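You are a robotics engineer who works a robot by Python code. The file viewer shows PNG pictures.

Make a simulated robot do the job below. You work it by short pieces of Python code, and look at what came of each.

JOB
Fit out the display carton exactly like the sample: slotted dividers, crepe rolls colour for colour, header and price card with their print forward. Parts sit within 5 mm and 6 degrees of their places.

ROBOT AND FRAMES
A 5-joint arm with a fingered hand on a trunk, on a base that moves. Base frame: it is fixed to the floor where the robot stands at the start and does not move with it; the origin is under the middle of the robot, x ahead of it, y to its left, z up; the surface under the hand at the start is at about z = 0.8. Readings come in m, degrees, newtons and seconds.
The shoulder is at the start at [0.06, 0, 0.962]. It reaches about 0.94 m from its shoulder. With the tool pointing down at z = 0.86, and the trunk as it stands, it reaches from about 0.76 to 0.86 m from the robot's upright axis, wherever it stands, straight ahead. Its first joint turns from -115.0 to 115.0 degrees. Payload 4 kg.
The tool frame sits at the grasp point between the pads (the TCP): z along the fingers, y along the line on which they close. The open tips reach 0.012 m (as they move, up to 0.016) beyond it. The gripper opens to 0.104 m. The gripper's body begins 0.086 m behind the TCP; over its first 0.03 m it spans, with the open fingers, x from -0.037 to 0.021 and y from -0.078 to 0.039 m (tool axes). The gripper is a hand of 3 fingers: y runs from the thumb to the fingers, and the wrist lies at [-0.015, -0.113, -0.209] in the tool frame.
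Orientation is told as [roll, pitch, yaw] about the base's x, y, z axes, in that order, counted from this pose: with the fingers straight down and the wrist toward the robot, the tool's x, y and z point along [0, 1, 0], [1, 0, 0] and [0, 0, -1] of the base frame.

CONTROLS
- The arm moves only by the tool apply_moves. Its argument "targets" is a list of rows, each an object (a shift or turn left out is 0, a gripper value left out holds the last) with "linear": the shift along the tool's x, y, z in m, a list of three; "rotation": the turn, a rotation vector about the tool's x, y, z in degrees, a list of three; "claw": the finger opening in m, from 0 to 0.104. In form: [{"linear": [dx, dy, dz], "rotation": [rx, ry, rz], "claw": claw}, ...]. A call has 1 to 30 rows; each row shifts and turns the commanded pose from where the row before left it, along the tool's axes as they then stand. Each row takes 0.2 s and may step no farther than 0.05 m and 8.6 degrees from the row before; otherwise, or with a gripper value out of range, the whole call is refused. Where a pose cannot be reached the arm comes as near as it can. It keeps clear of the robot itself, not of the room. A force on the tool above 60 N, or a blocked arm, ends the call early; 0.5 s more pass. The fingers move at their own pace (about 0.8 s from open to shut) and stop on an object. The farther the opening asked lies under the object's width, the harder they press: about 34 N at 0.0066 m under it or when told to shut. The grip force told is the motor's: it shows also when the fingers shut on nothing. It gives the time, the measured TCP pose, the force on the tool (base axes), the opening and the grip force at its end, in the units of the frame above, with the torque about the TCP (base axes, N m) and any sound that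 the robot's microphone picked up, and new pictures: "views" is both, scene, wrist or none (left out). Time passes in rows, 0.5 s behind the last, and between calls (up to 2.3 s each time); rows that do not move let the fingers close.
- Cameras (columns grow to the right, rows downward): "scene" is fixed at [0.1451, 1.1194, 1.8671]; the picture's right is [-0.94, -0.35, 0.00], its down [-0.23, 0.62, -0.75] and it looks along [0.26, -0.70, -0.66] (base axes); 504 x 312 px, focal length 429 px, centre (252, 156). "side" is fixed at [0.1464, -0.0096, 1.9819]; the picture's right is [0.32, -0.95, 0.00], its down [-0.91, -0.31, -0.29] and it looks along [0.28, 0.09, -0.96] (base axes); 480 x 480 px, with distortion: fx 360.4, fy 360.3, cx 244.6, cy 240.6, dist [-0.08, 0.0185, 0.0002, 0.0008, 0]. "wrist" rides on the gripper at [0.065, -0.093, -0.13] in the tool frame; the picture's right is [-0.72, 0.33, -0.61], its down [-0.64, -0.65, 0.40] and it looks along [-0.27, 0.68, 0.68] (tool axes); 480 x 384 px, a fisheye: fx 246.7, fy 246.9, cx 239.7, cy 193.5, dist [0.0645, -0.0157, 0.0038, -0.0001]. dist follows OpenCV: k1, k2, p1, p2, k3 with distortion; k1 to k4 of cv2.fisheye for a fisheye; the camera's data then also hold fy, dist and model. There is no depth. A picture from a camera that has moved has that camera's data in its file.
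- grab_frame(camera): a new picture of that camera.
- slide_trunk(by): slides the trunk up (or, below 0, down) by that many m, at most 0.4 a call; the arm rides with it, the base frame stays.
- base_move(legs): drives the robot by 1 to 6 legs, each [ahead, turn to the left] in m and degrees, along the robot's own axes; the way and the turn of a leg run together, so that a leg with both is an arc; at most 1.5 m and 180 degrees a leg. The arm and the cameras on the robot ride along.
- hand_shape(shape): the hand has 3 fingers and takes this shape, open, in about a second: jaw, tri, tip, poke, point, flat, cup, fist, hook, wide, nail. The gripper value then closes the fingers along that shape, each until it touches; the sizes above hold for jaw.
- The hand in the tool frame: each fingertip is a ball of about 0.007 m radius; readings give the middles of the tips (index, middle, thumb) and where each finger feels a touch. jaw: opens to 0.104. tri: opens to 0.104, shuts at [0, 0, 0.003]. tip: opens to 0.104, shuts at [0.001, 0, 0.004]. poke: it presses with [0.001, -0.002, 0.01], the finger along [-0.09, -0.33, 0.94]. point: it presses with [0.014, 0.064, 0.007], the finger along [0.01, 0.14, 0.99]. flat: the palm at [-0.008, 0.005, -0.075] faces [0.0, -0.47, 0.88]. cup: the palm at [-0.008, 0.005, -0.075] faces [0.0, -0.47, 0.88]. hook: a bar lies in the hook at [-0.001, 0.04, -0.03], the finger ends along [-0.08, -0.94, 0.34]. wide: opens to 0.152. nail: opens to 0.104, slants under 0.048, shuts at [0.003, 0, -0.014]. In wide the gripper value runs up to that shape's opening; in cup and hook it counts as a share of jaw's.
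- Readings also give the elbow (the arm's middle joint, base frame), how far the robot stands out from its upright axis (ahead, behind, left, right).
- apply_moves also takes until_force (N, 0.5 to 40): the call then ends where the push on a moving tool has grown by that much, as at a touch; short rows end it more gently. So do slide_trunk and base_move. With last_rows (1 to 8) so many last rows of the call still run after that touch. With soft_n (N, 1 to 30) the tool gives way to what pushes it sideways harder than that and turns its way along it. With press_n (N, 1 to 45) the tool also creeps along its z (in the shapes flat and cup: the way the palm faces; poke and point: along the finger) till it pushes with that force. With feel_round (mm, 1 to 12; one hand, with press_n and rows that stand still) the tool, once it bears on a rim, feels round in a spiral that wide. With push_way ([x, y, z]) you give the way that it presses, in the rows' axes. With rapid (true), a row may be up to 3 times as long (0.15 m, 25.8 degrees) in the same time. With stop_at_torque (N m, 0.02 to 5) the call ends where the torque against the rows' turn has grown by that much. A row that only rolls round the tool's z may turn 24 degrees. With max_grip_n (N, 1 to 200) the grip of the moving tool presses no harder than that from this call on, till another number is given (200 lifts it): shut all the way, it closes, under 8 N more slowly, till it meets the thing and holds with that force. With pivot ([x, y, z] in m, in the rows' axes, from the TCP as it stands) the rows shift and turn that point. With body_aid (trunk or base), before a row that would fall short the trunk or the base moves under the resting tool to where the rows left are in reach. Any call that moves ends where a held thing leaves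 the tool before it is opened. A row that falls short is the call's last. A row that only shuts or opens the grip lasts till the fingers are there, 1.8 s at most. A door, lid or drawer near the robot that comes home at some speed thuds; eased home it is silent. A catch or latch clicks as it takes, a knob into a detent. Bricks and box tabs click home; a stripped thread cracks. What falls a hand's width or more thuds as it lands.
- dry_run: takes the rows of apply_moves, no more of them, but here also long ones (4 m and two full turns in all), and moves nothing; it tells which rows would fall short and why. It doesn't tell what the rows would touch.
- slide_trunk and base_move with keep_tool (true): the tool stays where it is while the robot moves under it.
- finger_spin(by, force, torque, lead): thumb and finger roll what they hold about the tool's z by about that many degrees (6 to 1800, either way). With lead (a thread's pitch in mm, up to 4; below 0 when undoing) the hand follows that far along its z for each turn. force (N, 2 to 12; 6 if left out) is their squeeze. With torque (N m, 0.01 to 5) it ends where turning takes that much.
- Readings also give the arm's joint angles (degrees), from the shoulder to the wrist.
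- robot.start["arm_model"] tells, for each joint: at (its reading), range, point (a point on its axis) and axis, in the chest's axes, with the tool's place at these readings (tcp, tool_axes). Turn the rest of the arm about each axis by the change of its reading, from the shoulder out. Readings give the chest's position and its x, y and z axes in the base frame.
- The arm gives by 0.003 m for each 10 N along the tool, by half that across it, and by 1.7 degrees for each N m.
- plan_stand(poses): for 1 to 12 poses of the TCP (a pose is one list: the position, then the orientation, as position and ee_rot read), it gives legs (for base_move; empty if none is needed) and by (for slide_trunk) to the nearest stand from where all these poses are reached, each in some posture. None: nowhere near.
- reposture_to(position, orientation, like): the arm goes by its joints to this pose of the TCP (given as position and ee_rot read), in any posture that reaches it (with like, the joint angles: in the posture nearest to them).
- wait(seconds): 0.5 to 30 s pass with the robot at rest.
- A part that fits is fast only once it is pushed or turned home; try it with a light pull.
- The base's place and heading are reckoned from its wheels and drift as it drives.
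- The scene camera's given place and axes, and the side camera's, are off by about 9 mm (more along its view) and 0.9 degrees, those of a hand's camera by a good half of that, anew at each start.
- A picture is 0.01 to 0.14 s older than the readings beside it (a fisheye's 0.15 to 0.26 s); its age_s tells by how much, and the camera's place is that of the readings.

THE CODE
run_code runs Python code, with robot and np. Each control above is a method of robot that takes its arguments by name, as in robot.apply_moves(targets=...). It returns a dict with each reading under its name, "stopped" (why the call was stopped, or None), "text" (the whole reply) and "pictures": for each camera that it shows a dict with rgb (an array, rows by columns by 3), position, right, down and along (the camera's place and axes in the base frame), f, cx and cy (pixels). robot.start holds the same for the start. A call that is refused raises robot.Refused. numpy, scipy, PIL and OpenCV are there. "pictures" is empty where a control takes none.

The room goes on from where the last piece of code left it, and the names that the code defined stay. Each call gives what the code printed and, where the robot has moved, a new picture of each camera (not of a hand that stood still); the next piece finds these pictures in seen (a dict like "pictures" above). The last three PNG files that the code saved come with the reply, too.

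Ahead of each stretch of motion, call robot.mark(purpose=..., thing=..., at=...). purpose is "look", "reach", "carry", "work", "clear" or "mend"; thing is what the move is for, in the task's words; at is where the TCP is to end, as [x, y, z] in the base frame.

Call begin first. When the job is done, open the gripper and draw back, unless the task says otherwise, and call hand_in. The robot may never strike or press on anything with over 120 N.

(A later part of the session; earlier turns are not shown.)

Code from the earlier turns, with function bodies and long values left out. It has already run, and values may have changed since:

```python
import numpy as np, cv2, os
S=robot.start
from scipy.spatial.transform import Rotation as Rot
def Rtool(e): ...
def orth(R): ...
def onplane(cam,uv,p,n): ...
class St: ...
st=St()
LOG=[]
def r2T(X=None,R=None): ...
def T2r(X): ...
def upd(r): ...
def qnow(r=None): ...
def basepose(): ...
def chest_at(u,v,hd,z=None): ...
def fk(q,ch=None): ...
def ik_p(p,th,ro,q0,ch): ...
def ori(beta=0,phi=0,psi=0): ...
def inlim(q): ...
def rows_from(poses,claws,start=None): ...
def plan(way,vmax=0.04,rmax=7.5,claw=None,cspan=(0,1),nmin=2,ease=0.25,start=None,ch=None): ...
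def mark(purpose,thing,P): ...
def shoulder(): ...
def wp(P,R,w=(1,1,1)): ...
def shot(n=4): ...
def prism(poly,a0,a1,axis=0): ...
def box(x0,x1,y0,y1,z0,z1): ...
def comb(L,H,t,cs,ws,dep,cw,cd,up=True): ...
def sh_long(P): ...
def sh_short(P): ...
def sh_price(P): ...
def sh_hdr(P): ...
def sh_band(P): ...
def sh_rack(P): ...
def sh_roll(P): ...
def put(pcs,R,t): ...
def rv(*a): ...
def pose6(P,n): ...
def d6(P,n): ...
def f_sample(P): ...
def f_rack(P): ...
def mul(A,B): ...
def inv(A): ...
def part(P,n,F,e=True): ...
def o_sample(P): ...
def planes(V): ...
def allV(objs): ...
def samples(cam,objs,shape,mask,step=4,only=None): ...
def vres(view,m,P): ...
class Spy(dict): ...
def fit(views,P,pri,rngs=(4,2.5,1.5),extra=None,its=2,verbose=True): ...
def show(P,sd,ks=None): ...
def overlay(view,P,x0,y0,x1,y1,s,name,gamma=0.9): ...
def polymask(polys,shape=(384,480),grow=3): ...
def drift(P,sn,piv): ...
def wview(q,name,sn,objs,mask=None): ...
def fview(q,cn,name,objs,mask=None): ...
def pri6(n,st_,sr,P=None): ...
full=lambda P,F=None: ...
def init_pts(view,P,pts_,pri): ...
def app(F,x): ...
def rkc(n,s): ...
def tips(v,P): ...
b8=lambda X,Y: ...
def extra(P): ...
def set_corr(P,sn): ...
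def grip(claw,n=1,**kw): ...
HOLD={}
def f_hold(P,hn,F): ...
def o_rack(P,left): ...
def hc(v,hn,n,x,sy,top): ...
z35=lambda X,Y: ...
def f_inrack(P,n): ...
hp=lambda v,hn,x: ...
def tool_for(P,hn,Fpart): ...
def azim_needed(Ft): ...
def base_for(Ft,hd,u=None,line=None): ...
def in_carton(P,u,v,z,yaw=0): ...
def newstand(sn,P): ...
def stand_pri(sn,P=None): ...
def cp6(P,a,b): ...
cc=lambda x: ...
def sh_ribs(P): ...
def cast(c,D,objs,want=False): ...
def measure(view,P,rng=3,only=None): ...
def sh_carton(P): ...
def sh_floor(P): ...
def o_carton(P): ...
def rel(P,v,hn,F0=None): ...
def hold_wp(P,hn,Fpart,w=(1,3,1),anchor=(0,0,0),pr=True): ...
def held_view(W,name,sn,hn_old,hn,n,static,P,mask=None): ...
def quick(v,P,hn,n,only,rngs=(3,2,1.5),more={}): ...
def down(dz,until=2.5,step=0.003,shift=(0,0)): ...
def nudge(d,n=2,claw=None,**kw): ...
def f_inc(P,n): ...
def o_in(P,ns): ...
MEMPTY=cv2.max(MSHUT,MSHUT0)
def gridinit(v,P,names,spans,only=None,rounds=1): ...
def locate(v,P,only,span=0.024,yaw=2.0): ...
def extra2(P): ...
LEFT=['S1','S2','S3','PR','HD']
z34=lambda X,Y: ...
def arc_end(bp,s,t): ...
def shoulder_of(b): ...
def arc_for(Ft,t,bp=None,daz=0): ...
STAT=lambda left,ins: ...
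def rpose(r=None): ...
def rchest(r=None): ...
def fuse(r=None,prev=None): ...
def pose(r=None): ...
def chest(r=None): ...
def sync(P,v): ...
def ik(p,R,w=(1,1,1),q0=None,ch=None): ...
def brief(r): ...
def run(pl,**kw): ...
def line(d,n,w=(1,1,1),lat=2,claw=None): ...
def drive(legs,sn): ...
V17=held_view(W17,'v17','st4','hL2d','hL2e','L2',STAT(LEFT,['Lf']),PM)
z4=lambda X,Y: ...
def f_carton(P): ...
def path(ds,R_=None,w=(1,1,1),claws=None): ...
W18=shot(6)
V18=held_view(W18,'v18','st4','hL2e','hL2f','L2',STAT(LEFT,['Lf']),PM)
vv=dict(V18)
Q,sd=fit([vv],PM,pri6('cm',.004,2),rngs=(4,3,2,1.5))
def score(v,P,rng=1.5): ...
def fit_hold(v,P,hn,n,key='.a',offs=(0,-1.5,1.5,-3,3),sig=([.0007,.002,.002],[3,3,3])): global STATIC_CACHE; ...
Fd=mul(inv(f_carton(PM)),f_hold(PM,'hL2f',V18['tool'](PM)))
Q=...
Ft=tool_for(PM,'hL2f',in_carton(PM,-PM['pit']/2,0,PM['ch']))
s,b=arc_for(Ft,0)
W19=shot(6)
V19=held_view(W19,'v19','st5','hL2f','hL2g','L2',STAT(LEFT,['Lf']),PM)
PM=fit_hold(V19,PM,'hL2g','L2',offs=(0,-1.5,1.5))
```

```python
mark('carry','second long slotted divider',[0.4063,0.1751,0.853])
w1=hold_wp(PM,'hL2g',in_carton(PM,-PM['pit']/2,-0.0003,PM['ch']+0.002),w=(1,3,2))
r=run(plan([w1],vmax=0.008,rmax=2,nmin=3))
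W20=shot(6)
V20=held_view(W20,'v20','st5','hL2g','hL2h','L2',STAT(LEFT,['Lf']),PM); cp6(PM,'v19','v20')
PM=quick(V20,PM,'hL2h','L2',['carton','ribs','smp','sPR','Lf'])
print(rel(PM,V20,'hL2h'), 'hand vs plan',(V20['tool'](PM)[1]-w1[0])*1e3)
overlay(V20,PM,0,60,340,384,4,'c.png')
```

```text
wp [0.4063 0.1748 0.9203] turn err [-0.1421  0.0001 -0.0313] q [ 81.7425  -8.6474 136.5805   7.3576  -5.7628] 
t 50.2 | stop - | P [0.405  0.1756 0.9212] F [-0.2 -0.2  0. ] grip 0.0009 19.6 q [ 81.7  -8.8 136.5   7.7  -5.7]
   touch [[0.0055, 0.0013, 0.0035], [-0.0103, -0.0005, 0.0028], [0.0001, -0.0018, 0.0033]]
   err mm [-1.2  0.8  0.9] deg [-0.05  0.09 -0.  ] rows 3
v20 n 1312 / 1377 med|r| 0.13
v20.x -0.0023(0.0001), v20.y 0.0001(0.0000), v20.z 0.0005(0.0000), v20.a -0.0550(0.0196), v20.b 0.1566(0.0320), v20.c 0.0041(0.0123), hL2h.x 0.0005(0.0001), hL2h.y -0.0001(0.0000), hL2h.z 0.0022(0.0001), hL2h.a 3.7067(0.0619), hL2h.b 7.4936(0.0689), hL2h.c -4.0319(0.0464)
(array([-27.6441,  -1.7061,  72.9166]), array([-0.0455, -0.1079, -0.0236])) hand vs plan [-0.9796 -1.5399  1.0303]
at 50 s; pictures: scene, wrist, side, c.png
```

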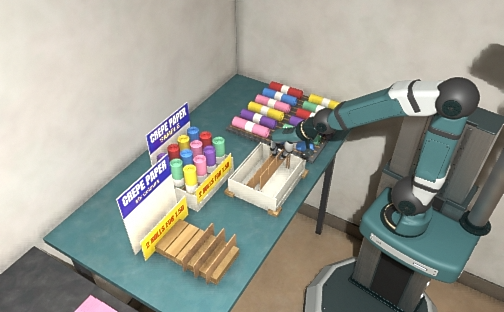

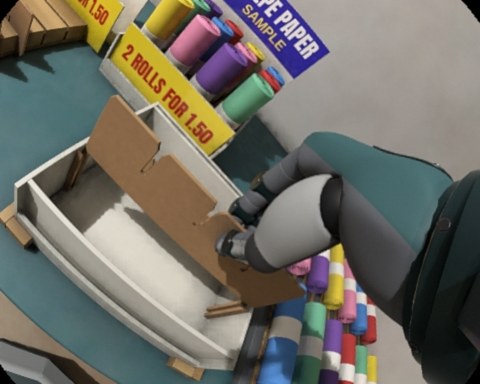

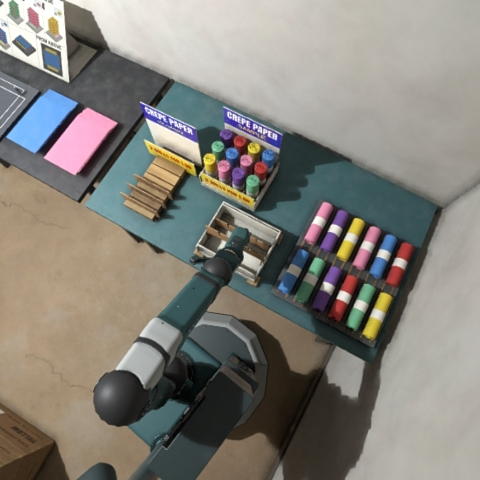

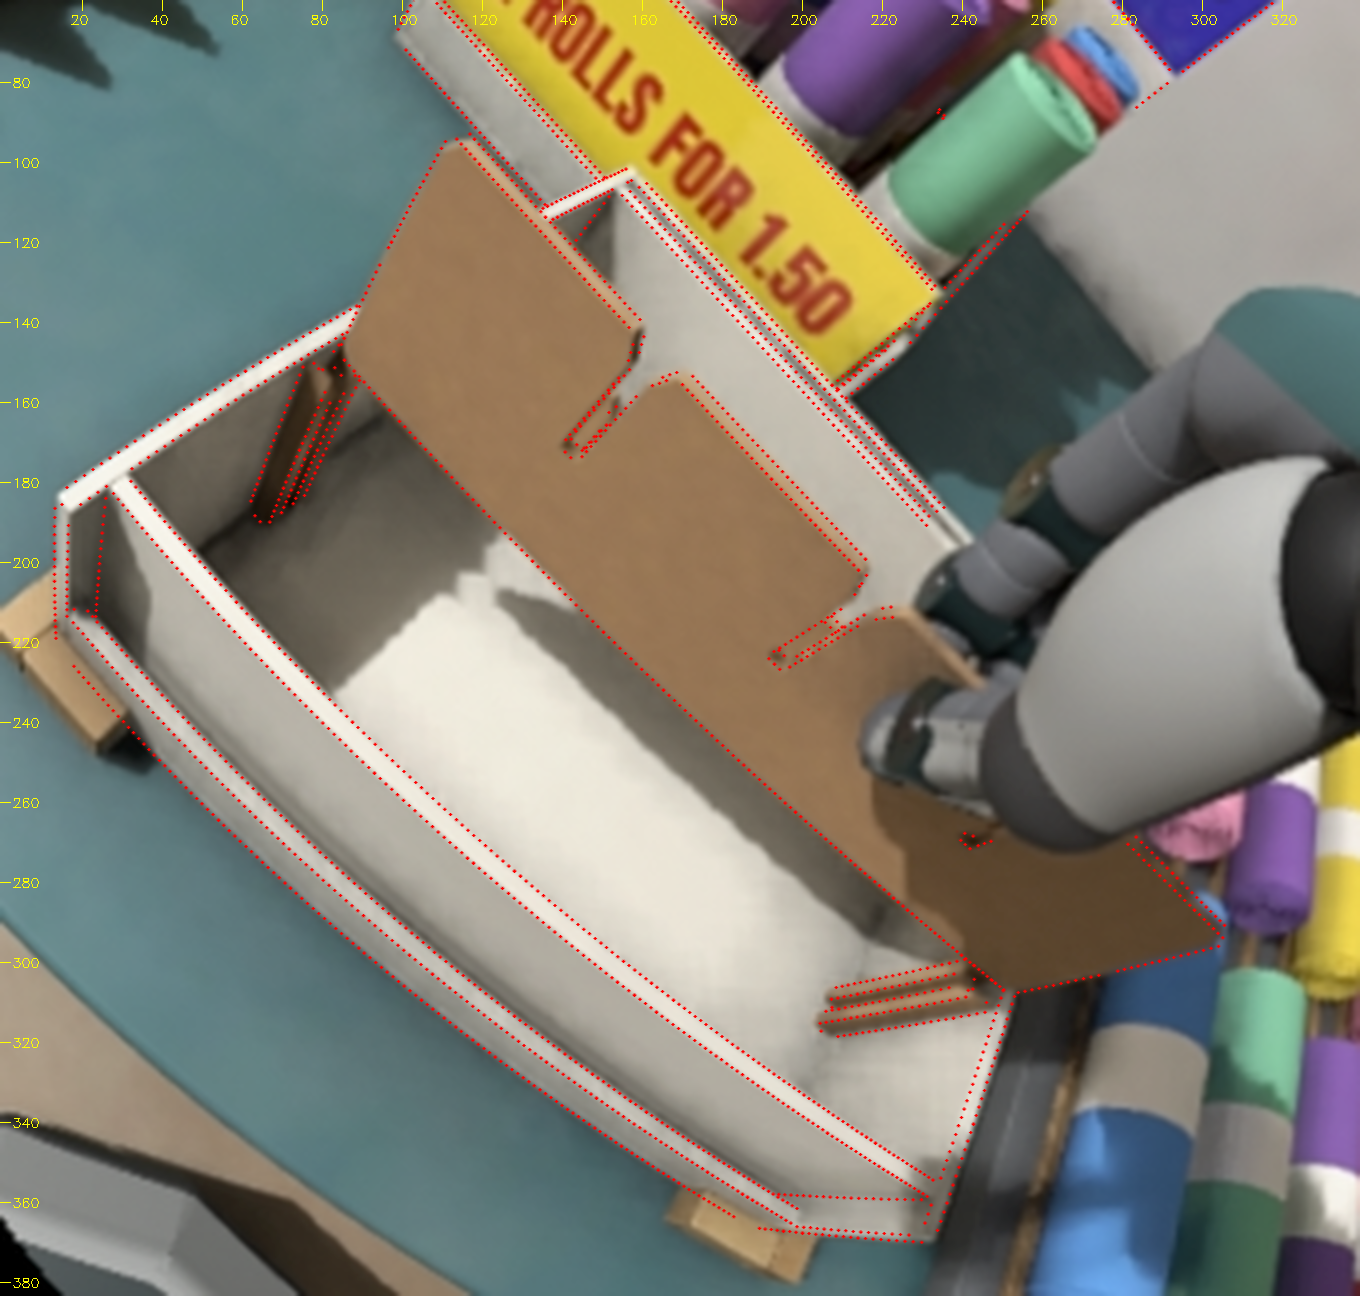

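```python
sync(PM,V20)
cx,cy=0.0008,0.0013
ds=[[cx*.6,cy*.6,-.0005],[cx,cy,-.0012],[cx,cy,-.003],[cx,cy,-.006],[cx,cy,-.010]]+[[cx,cy,-z] for z in np.linspace(.015,.060,10)]+[[cx,cy,-.063]]
r=run(path(ds,w=(1,3,2)),until_force=2.5)
W21=shot(6)
V21=held_view(W21,'v21','st5','hL2h','hL2i','L2',STAT(LEFT,['Lf']),PM); cp6(PM,'v20','v21')
PM=quick(V21,PM,'hL2i','L2',['carton','ribs','smp','sPR','Lf'],more=pri6('inLf',[.0005,.002,0],[0,0.7,0.3],PM))
print(rel(PM,V21,'hL2i'),'hand vs plan',(V21['tool'](PM)[1]-pose()[0])*1e3)
overlay(V21,PM,0,60,340,384,4,'c.png');
```

```text
t 53.9 | stop - | P [0.4065 0.1745 0.8581] F [-0.2  1.  -1.1] grip 0.0009 20.0 q [ 81.6  -0.4 140.7  -5.   -5.6]
   touch [[0.006, 0.0007, 0.0033], [-0.0106, -0.0002, 0.003], [-0.0006, -0.0015, 0.0029]]
   err mm [ 0.4 -0.1 -0.2] deg [-0.18 -0.05 -0.04] rows 16
v21 n 1538 / 1698 med|r| 0.13
v21.x -0.0020(0.0000), v21.y 0.0004(0.0000), v21.z 0.0012(0.0000), v21.a 0.0936(0.0123), v21.b 0.0931(0.0258), v21.c -0.0350(0.0119), inLf.x 0.0006(0.0003), inLf.y 0.0003(0.0001), inLf.b 0.5334(0.2893), inLf.c -0.0711(0.1217), hL2i.x 0.0005(0.0002), hL2i.y -0.0000(0.0001), hL2i.z 0.0024(0.0002), hL2i.a 3.5444(0.1523), hL2i.b 7.8464(0.0976), hL2i.c -4.0988(0.1381)
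(array([-26.4602,  -0.2448,   9.1922]), array([-0.1859,  0.2895, -0.0798])) hand vs plan [ 0.8144  0.2094 -0.8012]
at 54 s; pictures: scene, wrist, side, c.png
```

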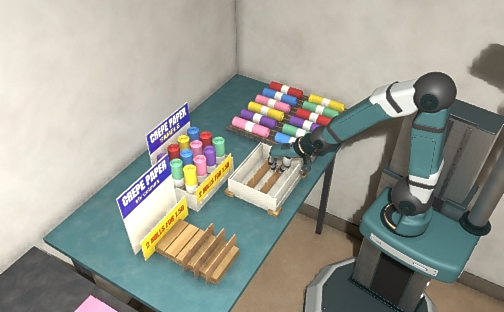

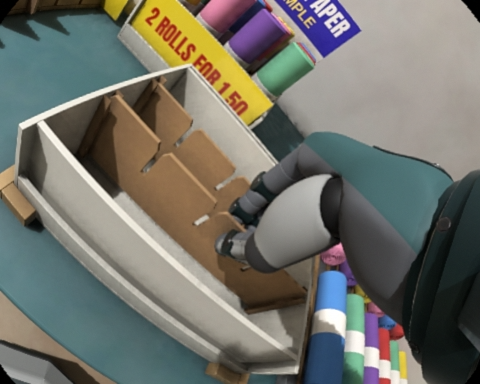

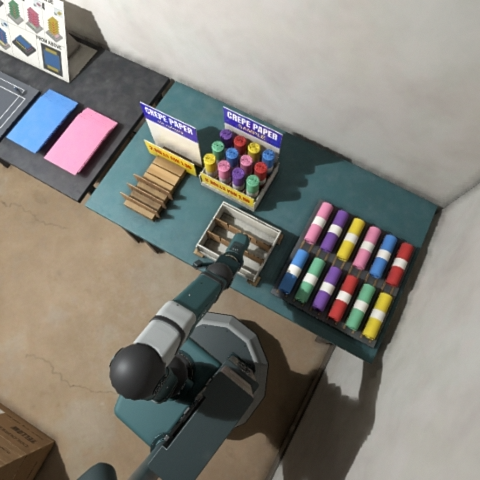

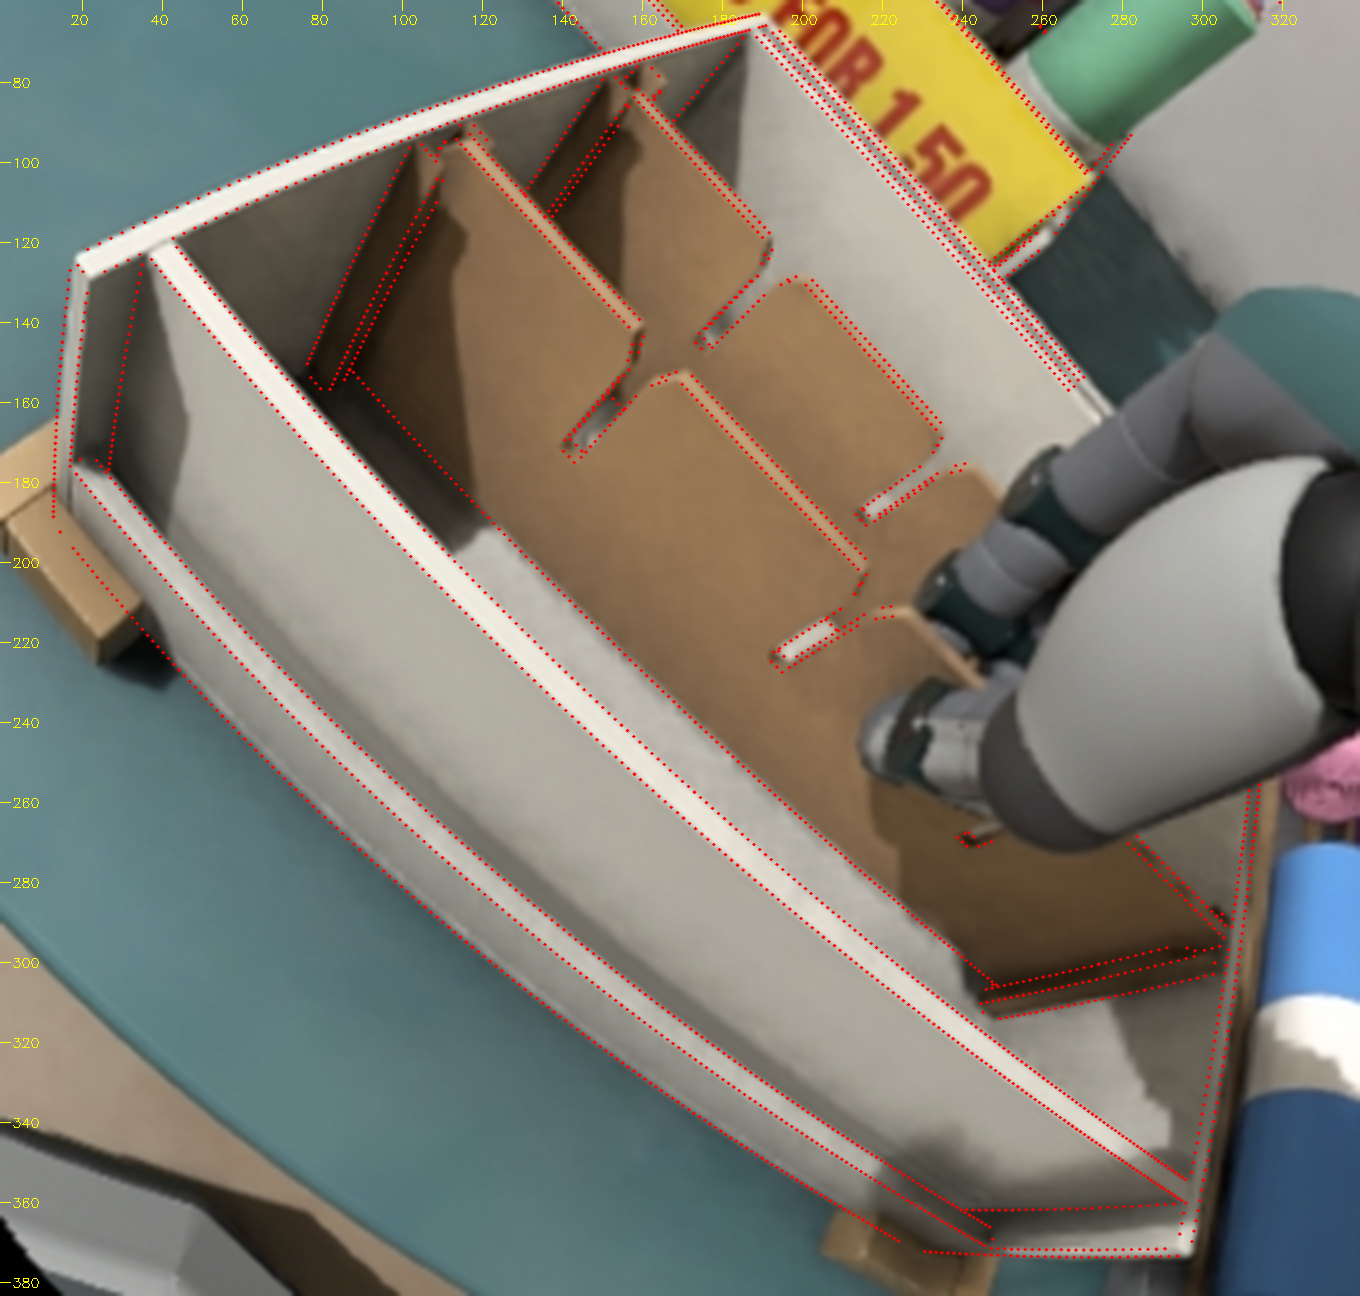

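```python
sync(PM,V21)
r=run(path([[0,.0003,-.003],[0,.0004,-.0050],[0,.0004,-.0057]],w=(1,3,2)),until_force=2.5)
mark('clear','second long slotted divider',[0.43,0.19,0.94])
r=grip(0.012)
P_,R_=pose()
r=run(plan([wp(P_+[0,0,0.03],R_),wp([0.45,0.20,0.945],ori(3,0,5),(3,3,1))],vmax=0.025))
W22=shot(6)
V22=wview(W22,'v22','st5',lambda P,F:STAT(LEFT,['Lf','Ln'])(P),MEMPTY); cp6(PM,'v21','v22')
PM=quick(V22,PM,None,None,['carton','ribs','smp','sPR','Lf','Ln'],more={**pri6('inLf',[.0005,.003,0],[0,0.7,0.3]),**pri6('inLn',[.0005,.003,0],[0,0.7,0.3])})
print('hand vs plan',(V22['tool'](PM)[1]-pose()[0])*1e3)
overlay(V22,PM,0,60,340,384,4,'c.png');
```

```text
t 54.7 | stop - | P [0.406  0.1753 0.8519] F [-0.3 -0.4  1.3] grip 0.0009 20.1 q [ 81.6   0.5 140.9  -6.1  -5.6]
   touch [[0.0058, 0.0011, 0.0027], [-0.0113, 0.0003, 0.0035], [0.0003, -0.0021, 0.0031]]
   err mm [-0.9  0.1  0.1] deg [-0.12 -0.1  -0.05] rows 3
t 56.0 | stop - | P [0.407  0.175  0.8514] F [ 0.4 -0.3  0.6] grip 0.0107 0.1 q [ 81.6   0.6 141.   -6.2  -5.6]
   mean force [0.16, 0.05, 0.63]
   tips [[0.0059, 0.0118, 0.0035], [-0.0107, 0.0128, 0.004], [-0.0002, -0.0137, 0.0034]]
t 57.9 | stop - | P [0.4498 0.1978 0.9442] F [ 0.3 -0.4  0.1] grip 0.0094 0.0 q [ 79.2  -2.6 124.8  15.6  -0.1]
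   err mm [-0.2 -2.2 -0.8] deg [-0.11 -0.2  -0.32] rows 7
v22 n 1346 / 1438 med|r| 0.15
v22.x -0.0027(0.0001), v22.y 0.0003(0.0001), v22.z -0.0005(0.0000), v22.a -0.1144(0.0274), v22.b 0.1264(0.0290), v22.c -0.0629(0.0122), inLf.x 0.0008(0.0001), inLf.y 0.0005(0.0001), inLf.b -0.0553(0.0817), inLf.c -0.2091(0.0401), inLn.x 0.0008(0.0001), inLn.y 0.0001(0.0001), inLn.b -0.0879(0.0726), inLn.c -0.1699(0.0337)
hand vs plan [-0.5804 -2.8862  0.6689]
at 58 s; pictures: scene, wrist, side, c.png
```

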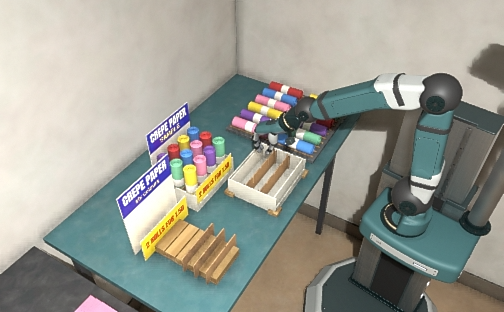

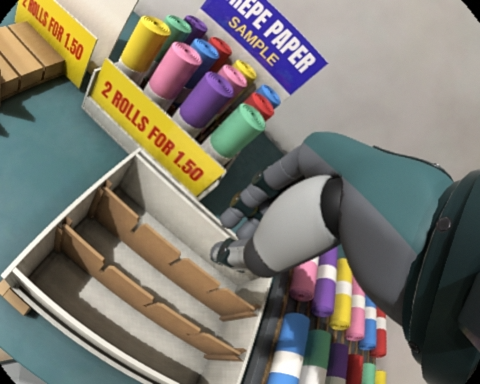

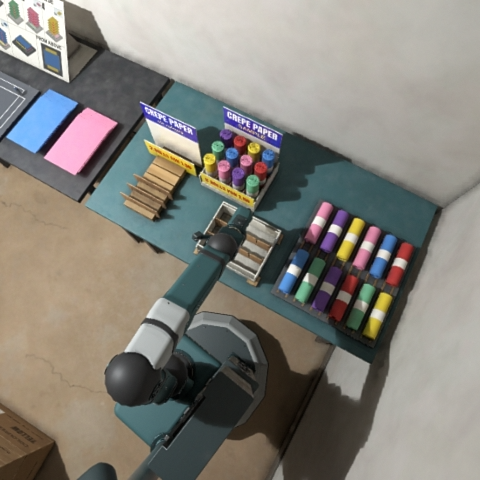

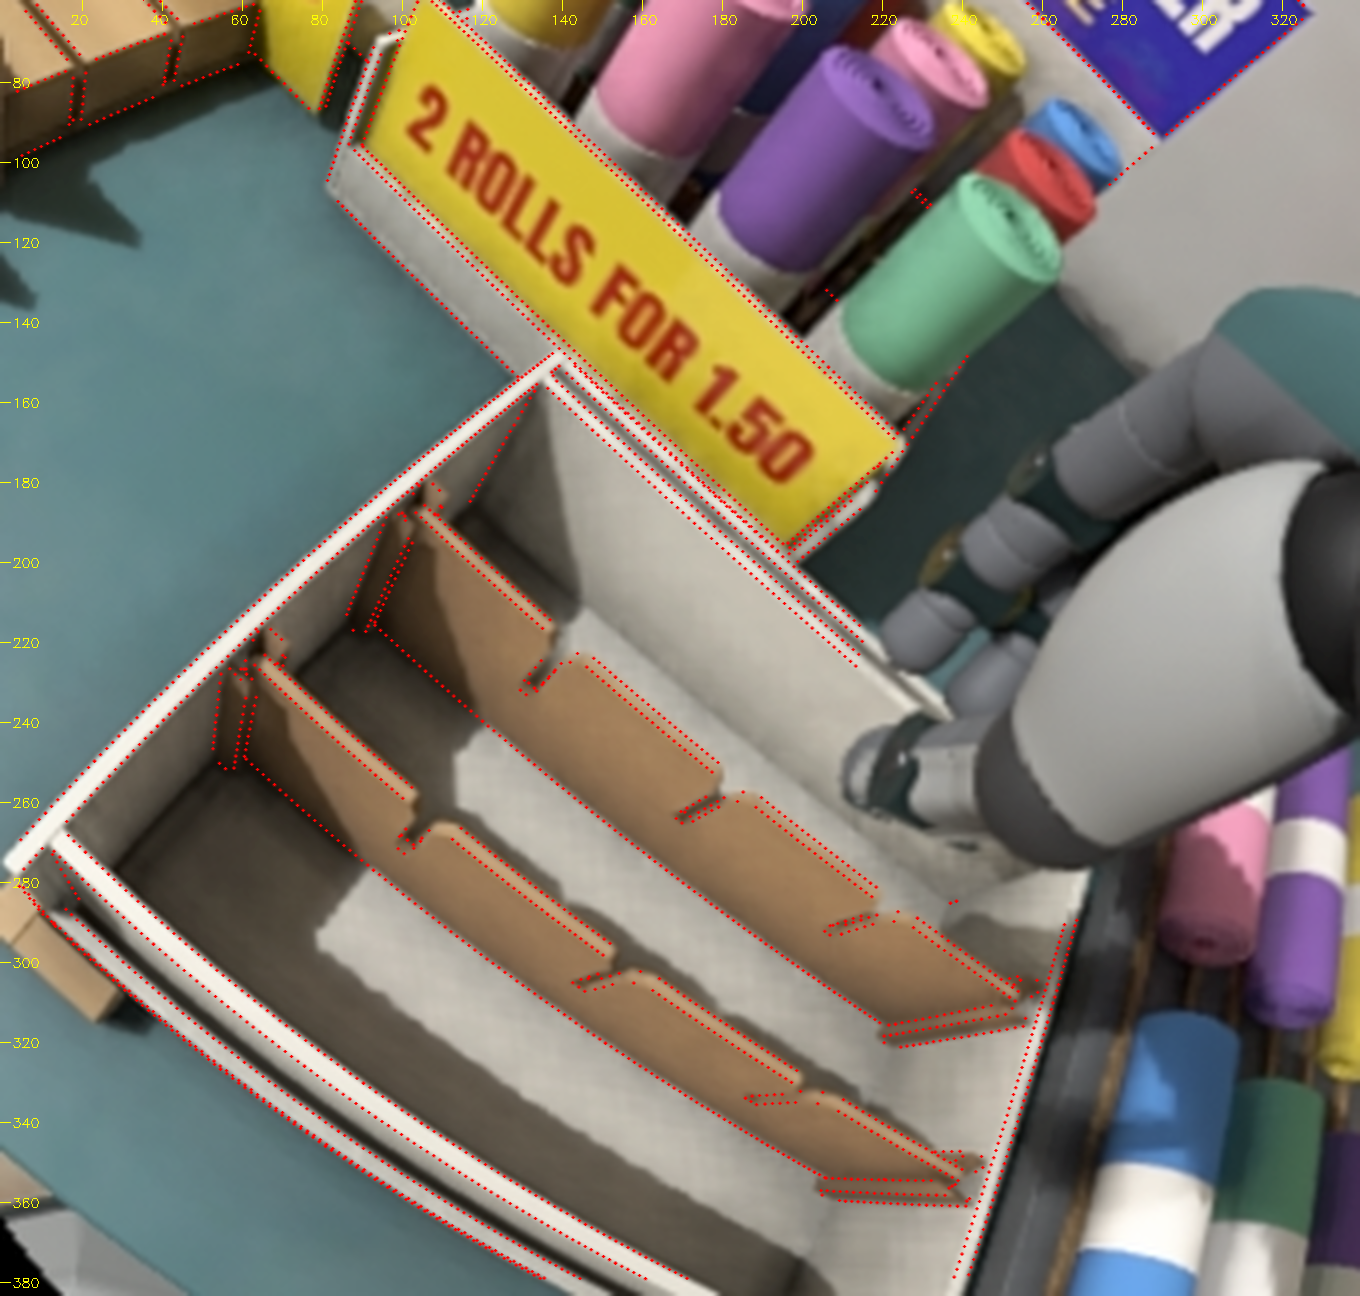

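```python
for r_ in [S]+LOG:
    c=np.array(r_['chest position']); Rc=orth(np.array(r_['chest axes']).T); p,R=fk(qnow(r_),(c,Rc)); Rr=Rtool(r_['ee_rot'])
    print(r_['t'],qnow(r_),np.round(Rr.T@(np.array(r_['position'])-p)*1e3,1),np.round(np.degrees(Rot.from_matrix(R.T@Rr).as_rotvec()),2),r_['chest position'])
sync(PM,V22)
PHI=46.5
def short_grasp(n,phi=PHI):
    F=f_inrack(PM,n); return ori(PM['ryaw'],phi),app(F,[0,0.009,PM['dh']-0.0072])
Ft=short_grasp('S3'); s,b=arc_for(Ft,24)
HOLD['hS']=(ori(0,PHI).T,np.array([0,0.009,PM['dh']-0.0072]))
for k in (1,0,-1):
    Fp=tool_for({'hS.c':-2.0,'hS.a':0},'hS',in_carton(PM,0,k*PM['pit'],PM['fl'],-90)); print(Fp[1]); arc_for(Fp,-41,b)
```

```text
0.0 [ -0.7   0.7 107.1  35.3   0.6] [-0.7  0.2 -1.4] [-0.1  -0.06  0.12] [-0.0002, 0.0003, 0.9616]
6.3 [ -0.7   0.7 107.   35.4   0.6] [ 0.6  1.2 -0.1] [-0.19 -0.06  0.03] [0.0584, 0.4503, 0.9614]
11.2 [ 92.7  10.4 111.1  21.5  -0.1] [-0.7 -0.2 -1.3] [-0.11  0.05  0.01] [0.0585, 0.4502, 0.9614]
12.9 [ 90.6  13.1 120.7   8.8   0.1] [-0.5 -0.5 -0. ] [-0.17  0.04 -0.05] [0.058, 0.4504, 0.9615]
14.2 [ 90.5  13.4 120.4   9.1   0.2] [-0.  -1.1  0.5] [ 0.19  0.08 -0.04] [0.0585, 0.4503, 0.9614]
16.1 [ 90.5  -1.8 122.   23.   -0.5] [-0.1  0.1 -0.6] [ 0.   -0.    0.23] [0.0584, 0.4503, 0.9614]
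18.7 [ 90.5  -1.8 121.9  23.1  -0.4] [-0.8 -1.8  0.5] [-0.01  0.02  0.02] [0.0117, 0.0749, 0.9623]
19.9 [ 88.9  -0.7 126.   15.7  -1.7] [-1.1 -2.1 -0.4] [-0.02 -0.03  0.03] [0.0118, 0.0753, 0.9623]
23.1 [ 88.6   5.4 130.1   5.6  -1.5] [-1.6 -2.2 -0.5] [-0.02  0.04  0.08] [0.0118, 0.0753, 0.9623]
24.8 [ 88.6   6.7 130.8   3.6  -1.4] [-0.1 -0.1  0.2] [-0.02 -0.03 -0.  ] [0.0117, 0.0753, 0.9623]
25.3 [ 88.7   6.7 130.7   3.8  -1.5] [-1.1 -0.6 -0.9] [-0.22  0.04  0.08] [0.0118, 0.0753, 0.9623]
26.4 [ 88.7   6.7 130.7   3.7  -1.5] [-1.3 -0.7 -0.8] [-0.12 -0.06  0.08] [0.0117, 0.0753, 0.9623]
27.9 [ 89.1   4.1 120.9  12.6  -0.1] [-1.6 -1.2 -0.7] [-0.01 -0.03 -0.04] [0.0118, 0.0753, 0.9623]
30.5 [ 89.1   4.1 120.9  12.5  -0.1] [ 0.7 -0.2  1. ] [ 0.09 -0.02  0.11] [0.0542, 0.4501, 0.9616]
32.0 [ 91.2  12.7 122.6  -7.4   0.1] [ 1.5  0.2 -0.3] [-0.11  0.01  0.05] [0.0542, 0.4496, 0.9616]
33.9 [ 91.1  16.4 123.6 -12.    0.2] [0.4 0.5 0.1] [-0.02 -0.05 -0.03] [0.0543, 0.4496, 0.9616]
35.1 [ 91.1  16.4 123.6 -12.    0.1] [0.6 0.5 0.1] [-0.01  0.01  0.05] [0.0542, 0.4496, 0.9616]
37.2 [ 91.1  -3.3 127.7   8.8  -0.2] [0.2 0.5 0.4] [-0.01 -0.05 -0.01] [0.0542, 0.4496, 0.9616]
39.8 [ 91.1  -3.4 127.8   8.8  -0.3] [ 0.3 -1.2  0.7] [ 0.09 -0.02  0.08] [-0.0179, 0.081, 0.962]
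41.3 [ 78.9  -8.7 137.4   4.3   0.1] [-0.1 -1.5  0.7] [-0.01  0.05 -0.13] [-0.0177, 0.0815, 0.962]
42.8 [ 78.8  -7.2 137.9   3.1   0.4] [ 1.7 -0.7 -1.5] [-0.02  0.   -0.07] [-0.0177, 0.0812, 0.962]
44.7 [ 78.9  -5.1 139.4  -0.8  -0.3] [ 0.9 -0.3 -1.7] [-0.01 -0.01 -0.  ] [-0.0178, 0.081, 0.962]
48.3 [ 81.5 -10.  136.    7.8  -2.6] [ 0.8 -1.4 -0.7] [-0.04 -0.09 -0.04] [-0.0178, 0.0814, 0.962]
49.1 [ 81.4 -10.  136.    7.8  -2.6] [-0.6  0.7  0. ] [-0.03 -0.13  0.02] [-0.0113, 0.1044, 0.9619]
50.2 [ 81.7  -8.8 136.5   7.7  -5.7] [ 0.2 -0.3  0. ] [ 0.03 -0.16 -0.03] [-0.0112, 0.1047, 0.9619]
53.9 [ 81.6  -0.4 140.7  -5.   -5.6] [ 0.6 -1.2  0.2] [ 0.04 -0.13 -0.01] [-0.0112, 0.1047, 0.9619]
54.7 [ 81.6   0.5 140.9  -6.1  -5.6] [ 1.2 -2.5  0.3] [ 0.04 -0.13 -0.01] [-0.0113, 0.1047, 0.962]
56.0 [ 81.6   0.6 141.   -6.2  -5.6] [ 0.7 -0.9 -0.3] [-0.06 -0.14 -0.  ] [-0.0112, 0.1047, 0.9619]
57.9 [ 79.2  -2.6 124.8  15.6  -0.1] [ 0.5 -1.6  1.2] [-0.01 -0.14  0.07] [-0.0111, 0.1047, 0.9619]
arc -0.1356 24 ends [ -0.0246  -0.0289 105.3027] az 43.83 q [61.4703 40.7487 89.941  -7.3414 60.2658]
[0.4424 0.2498 0.8545]
arc 0.5651 -41 ends [ 0.0255  0.522  64.3027] az -44.15 q [108.4604  12.8785 138.7452 -28.2758  60.2648]
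[0.4423 0.1965 0.8545]
arc 0.5148 -41 ends [ 0.021   0.4729 64.3027] az -44.15 q [108.4603  13.6016 137.6146 -27.8683  60.2648]
[0.4423 0.1431 0.8545]
arc 0.4645 -41 ends [ 0.0166  0.4239 64.3027] az -44.15 q [108.4602  14.322  136.478  -27.4521  60.2649]
at 58 s; pictures: none, as the robot has not moved
```

```python
Ft=short_grasp('S3'); s,b=arc_for(Ft,31)
mark('reach','short slotted divider',Ft[1])
r=drive([[s,31]],'st6')
W23=shot(5)
V23=wview(W23,'v23','st6',lambda P,F:STAT(LEFT,['Lf','Ln'])(P),MEMPTY)
PM=locate(V23,PM,['rack','S1','S2','S3','PR','HD','HDb','carton','smp','sPR','Lf','Ln'],span=0.03,yaw=2.5)
overlay(V23,PM,0,0,400,384,3.2,'c.png'); sync(PM,V23); print(basepose())
def best_phi(n):
    from scipy.optimize import brentq
    def f(phi):
        az,w_=azim_needed(short_grasp(n,phi)); d=w_[:2]-shoulder()[:2]; return az-np.degrees(np.arctan2(d[1],d[0]))
    return brentq(f,20,80)
print(best_phi('S3'))
```

```text
arc -0.1336 31 ends [ -0.0167  -0.0256 112.3027] az 43.83 q [68.4711 40.5621 90.2858 -7.4999 60.2659]
t 60.0 | stop - | P [0.3418 0.3025 0.9474] F [-0.3 -1.1  1.3] grip 0.0094 0.0 q [ 79.1  -2.6 125.   15.5  -0.1]
planned [ -0.0167  -0.0256 112.3027] by wheels [ -0.0155  -0.0325 113.6475]
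search [[4.5213, 0.0045, -0.0015, -1.0], [4.5143, 0.0045, 0.0, -1.0], [4.4731, 0.0045, -0.003, -0.5]] median 2.71
v23 n 964 / 1021 med|r| 0.13
st6.x -0.0059(0.0001), st6.y 0.0067(0.0001), st6.c -2.8834(0.0121), v23.z 0.0018(0.0001), v23.a -0.1643(0.0200), v23.b -0.1098(0.0196)
[ -0.0149  -0.0288 112.8014]
47.04523223254914
at 60 s; pictures: scene, wrist, side, c.png
```

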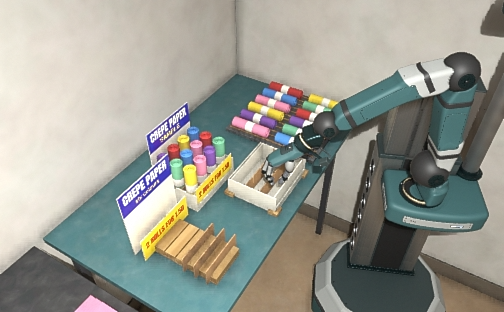

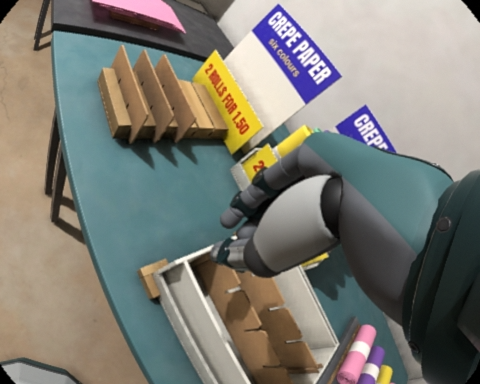

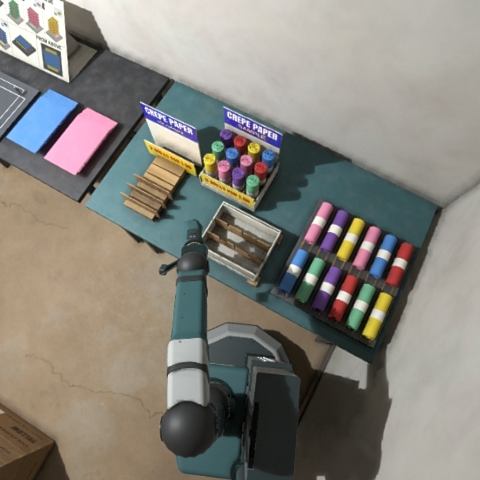

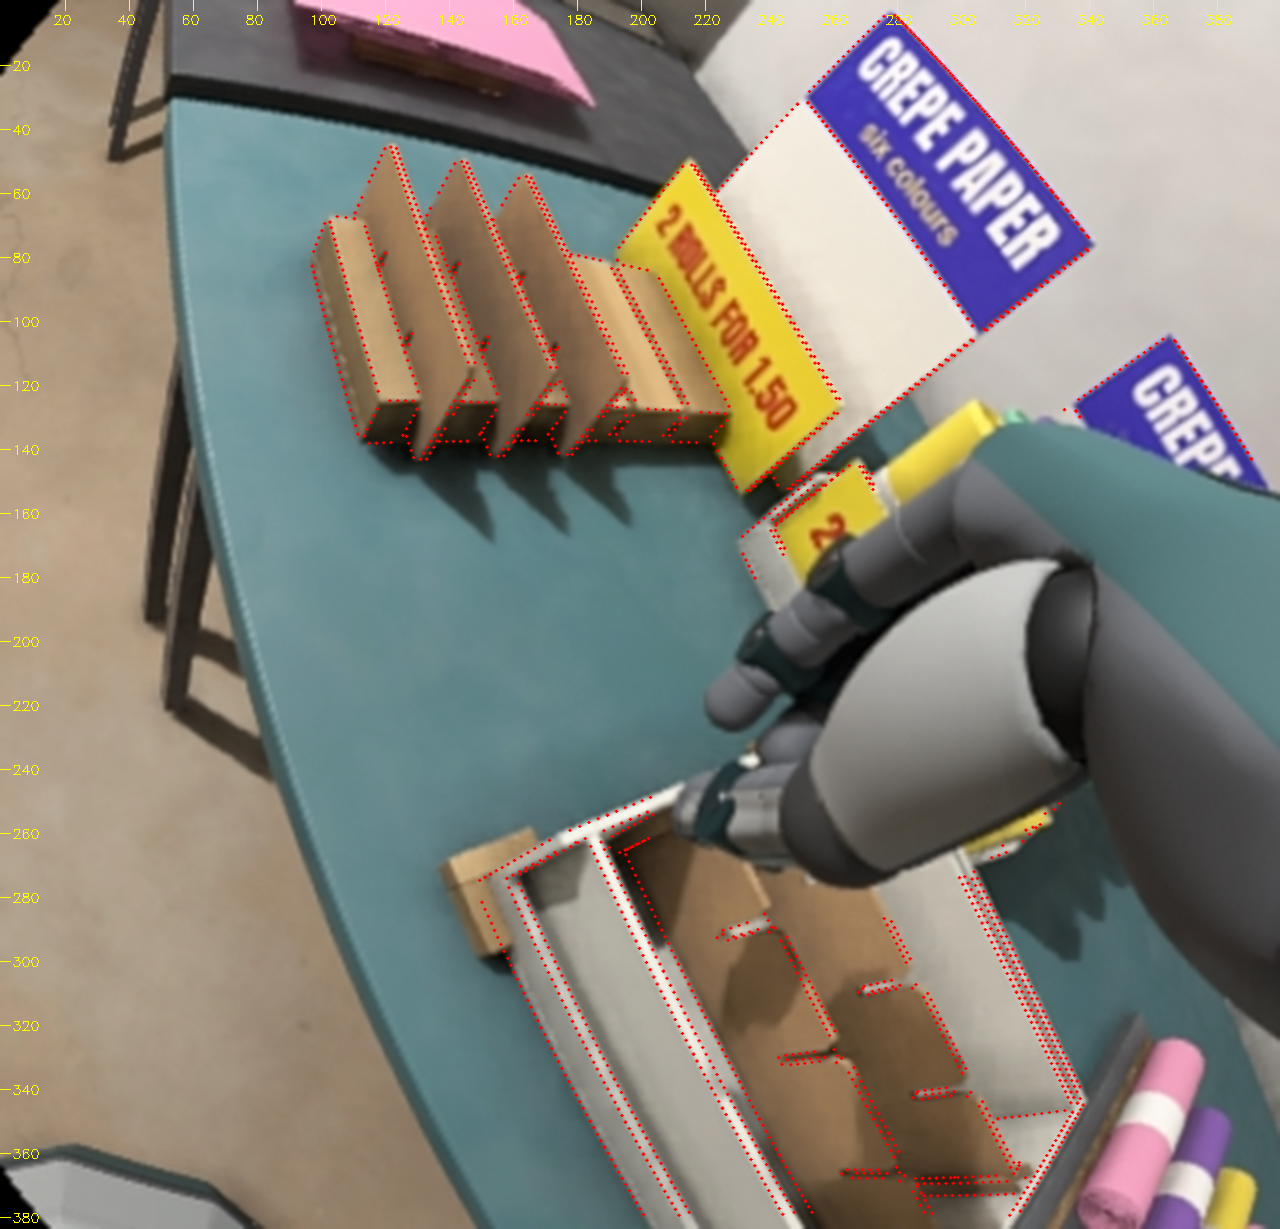

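```python
phi=best_phi('S3'); Rg,G=short_grasp('S3',phi)
wh=wp(G+[0,0,0.036],Rg); P_,R_=pose()
def between(w0,w1,f,dz=0):
    p=w0[0]+(w1[0]-w0[0])*f+[0,0,dz]; q=w0[1]+(w1[1]-w0[1])*f
    return p,ik_p(p,q[1:4].sum(),q[4],q,chest())[0]
r=run(plan([between((P_,st.q),wh,0.8,0.02),wh],vmax=0.04,rmax=7.5,claw=0.016,cspan=(0,0.3)))
W24=shot(5)
V24=wview(W24,'v24','st6',lambda P,F:STAT(LEFT,['Lf','Ln'])(P),MEMPTY)
def relocate(v,P,only,rngs=(6,4,2.5,1.5),more={}):
    vv=dict(v); vv['only']=only
    Q,sd=fit([vv],P,{**pri6(v['name'],.004,.5),**more},rngs=rngs); show(Q,sd); print('hand vs plan',np.round((v['tool'](Q)[1]-pose()[0])*1e3,1),np.round(np.degrees(Rot.from_matrix(v['tool'](Q)[0]@pose()[1].T).as_rotvec()),2)); return Q
PM=relocate(V24,PM,['rack','S1','S2','S3','PR','HD','HDb'])
overlay(V24,PM,0,0,400,384,3.2,'c.png'); print(st.r['fingertips'])
```

```text
t 63.2 | stop - | P [0.468  0.5673 0.8894] F [ 0.1  0.3 -0.1] grip 0.0121 0.0 q [68.9 37.8 89.4 -4.2 60.9]
   err mm [ 3.   0.2 -2.6] deg [ 0.09  0.03 -0.01] rows 11
v24 n 643 / 659 med|r| 0.11
v24.x -0.0022(0.0001), v24.y 0.0021(0.0000), v24.z -0.0000(0.0001), v24.a -0.3462(0.0210), v24.b -0.0730(0.0286), v24.c -0.0378(0.0243)
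hand vs plan [ 5.  -1.4 -2.4] [ 0.01 -0.23 -0.24]
[[0.0057, 0.0144, 0.0045], [-0.0113, 0.015, 0.0036], [-0.0008, -0.0158, 0.0024]]
at 63 s; pictures: scene, wrist, side, c.png
```

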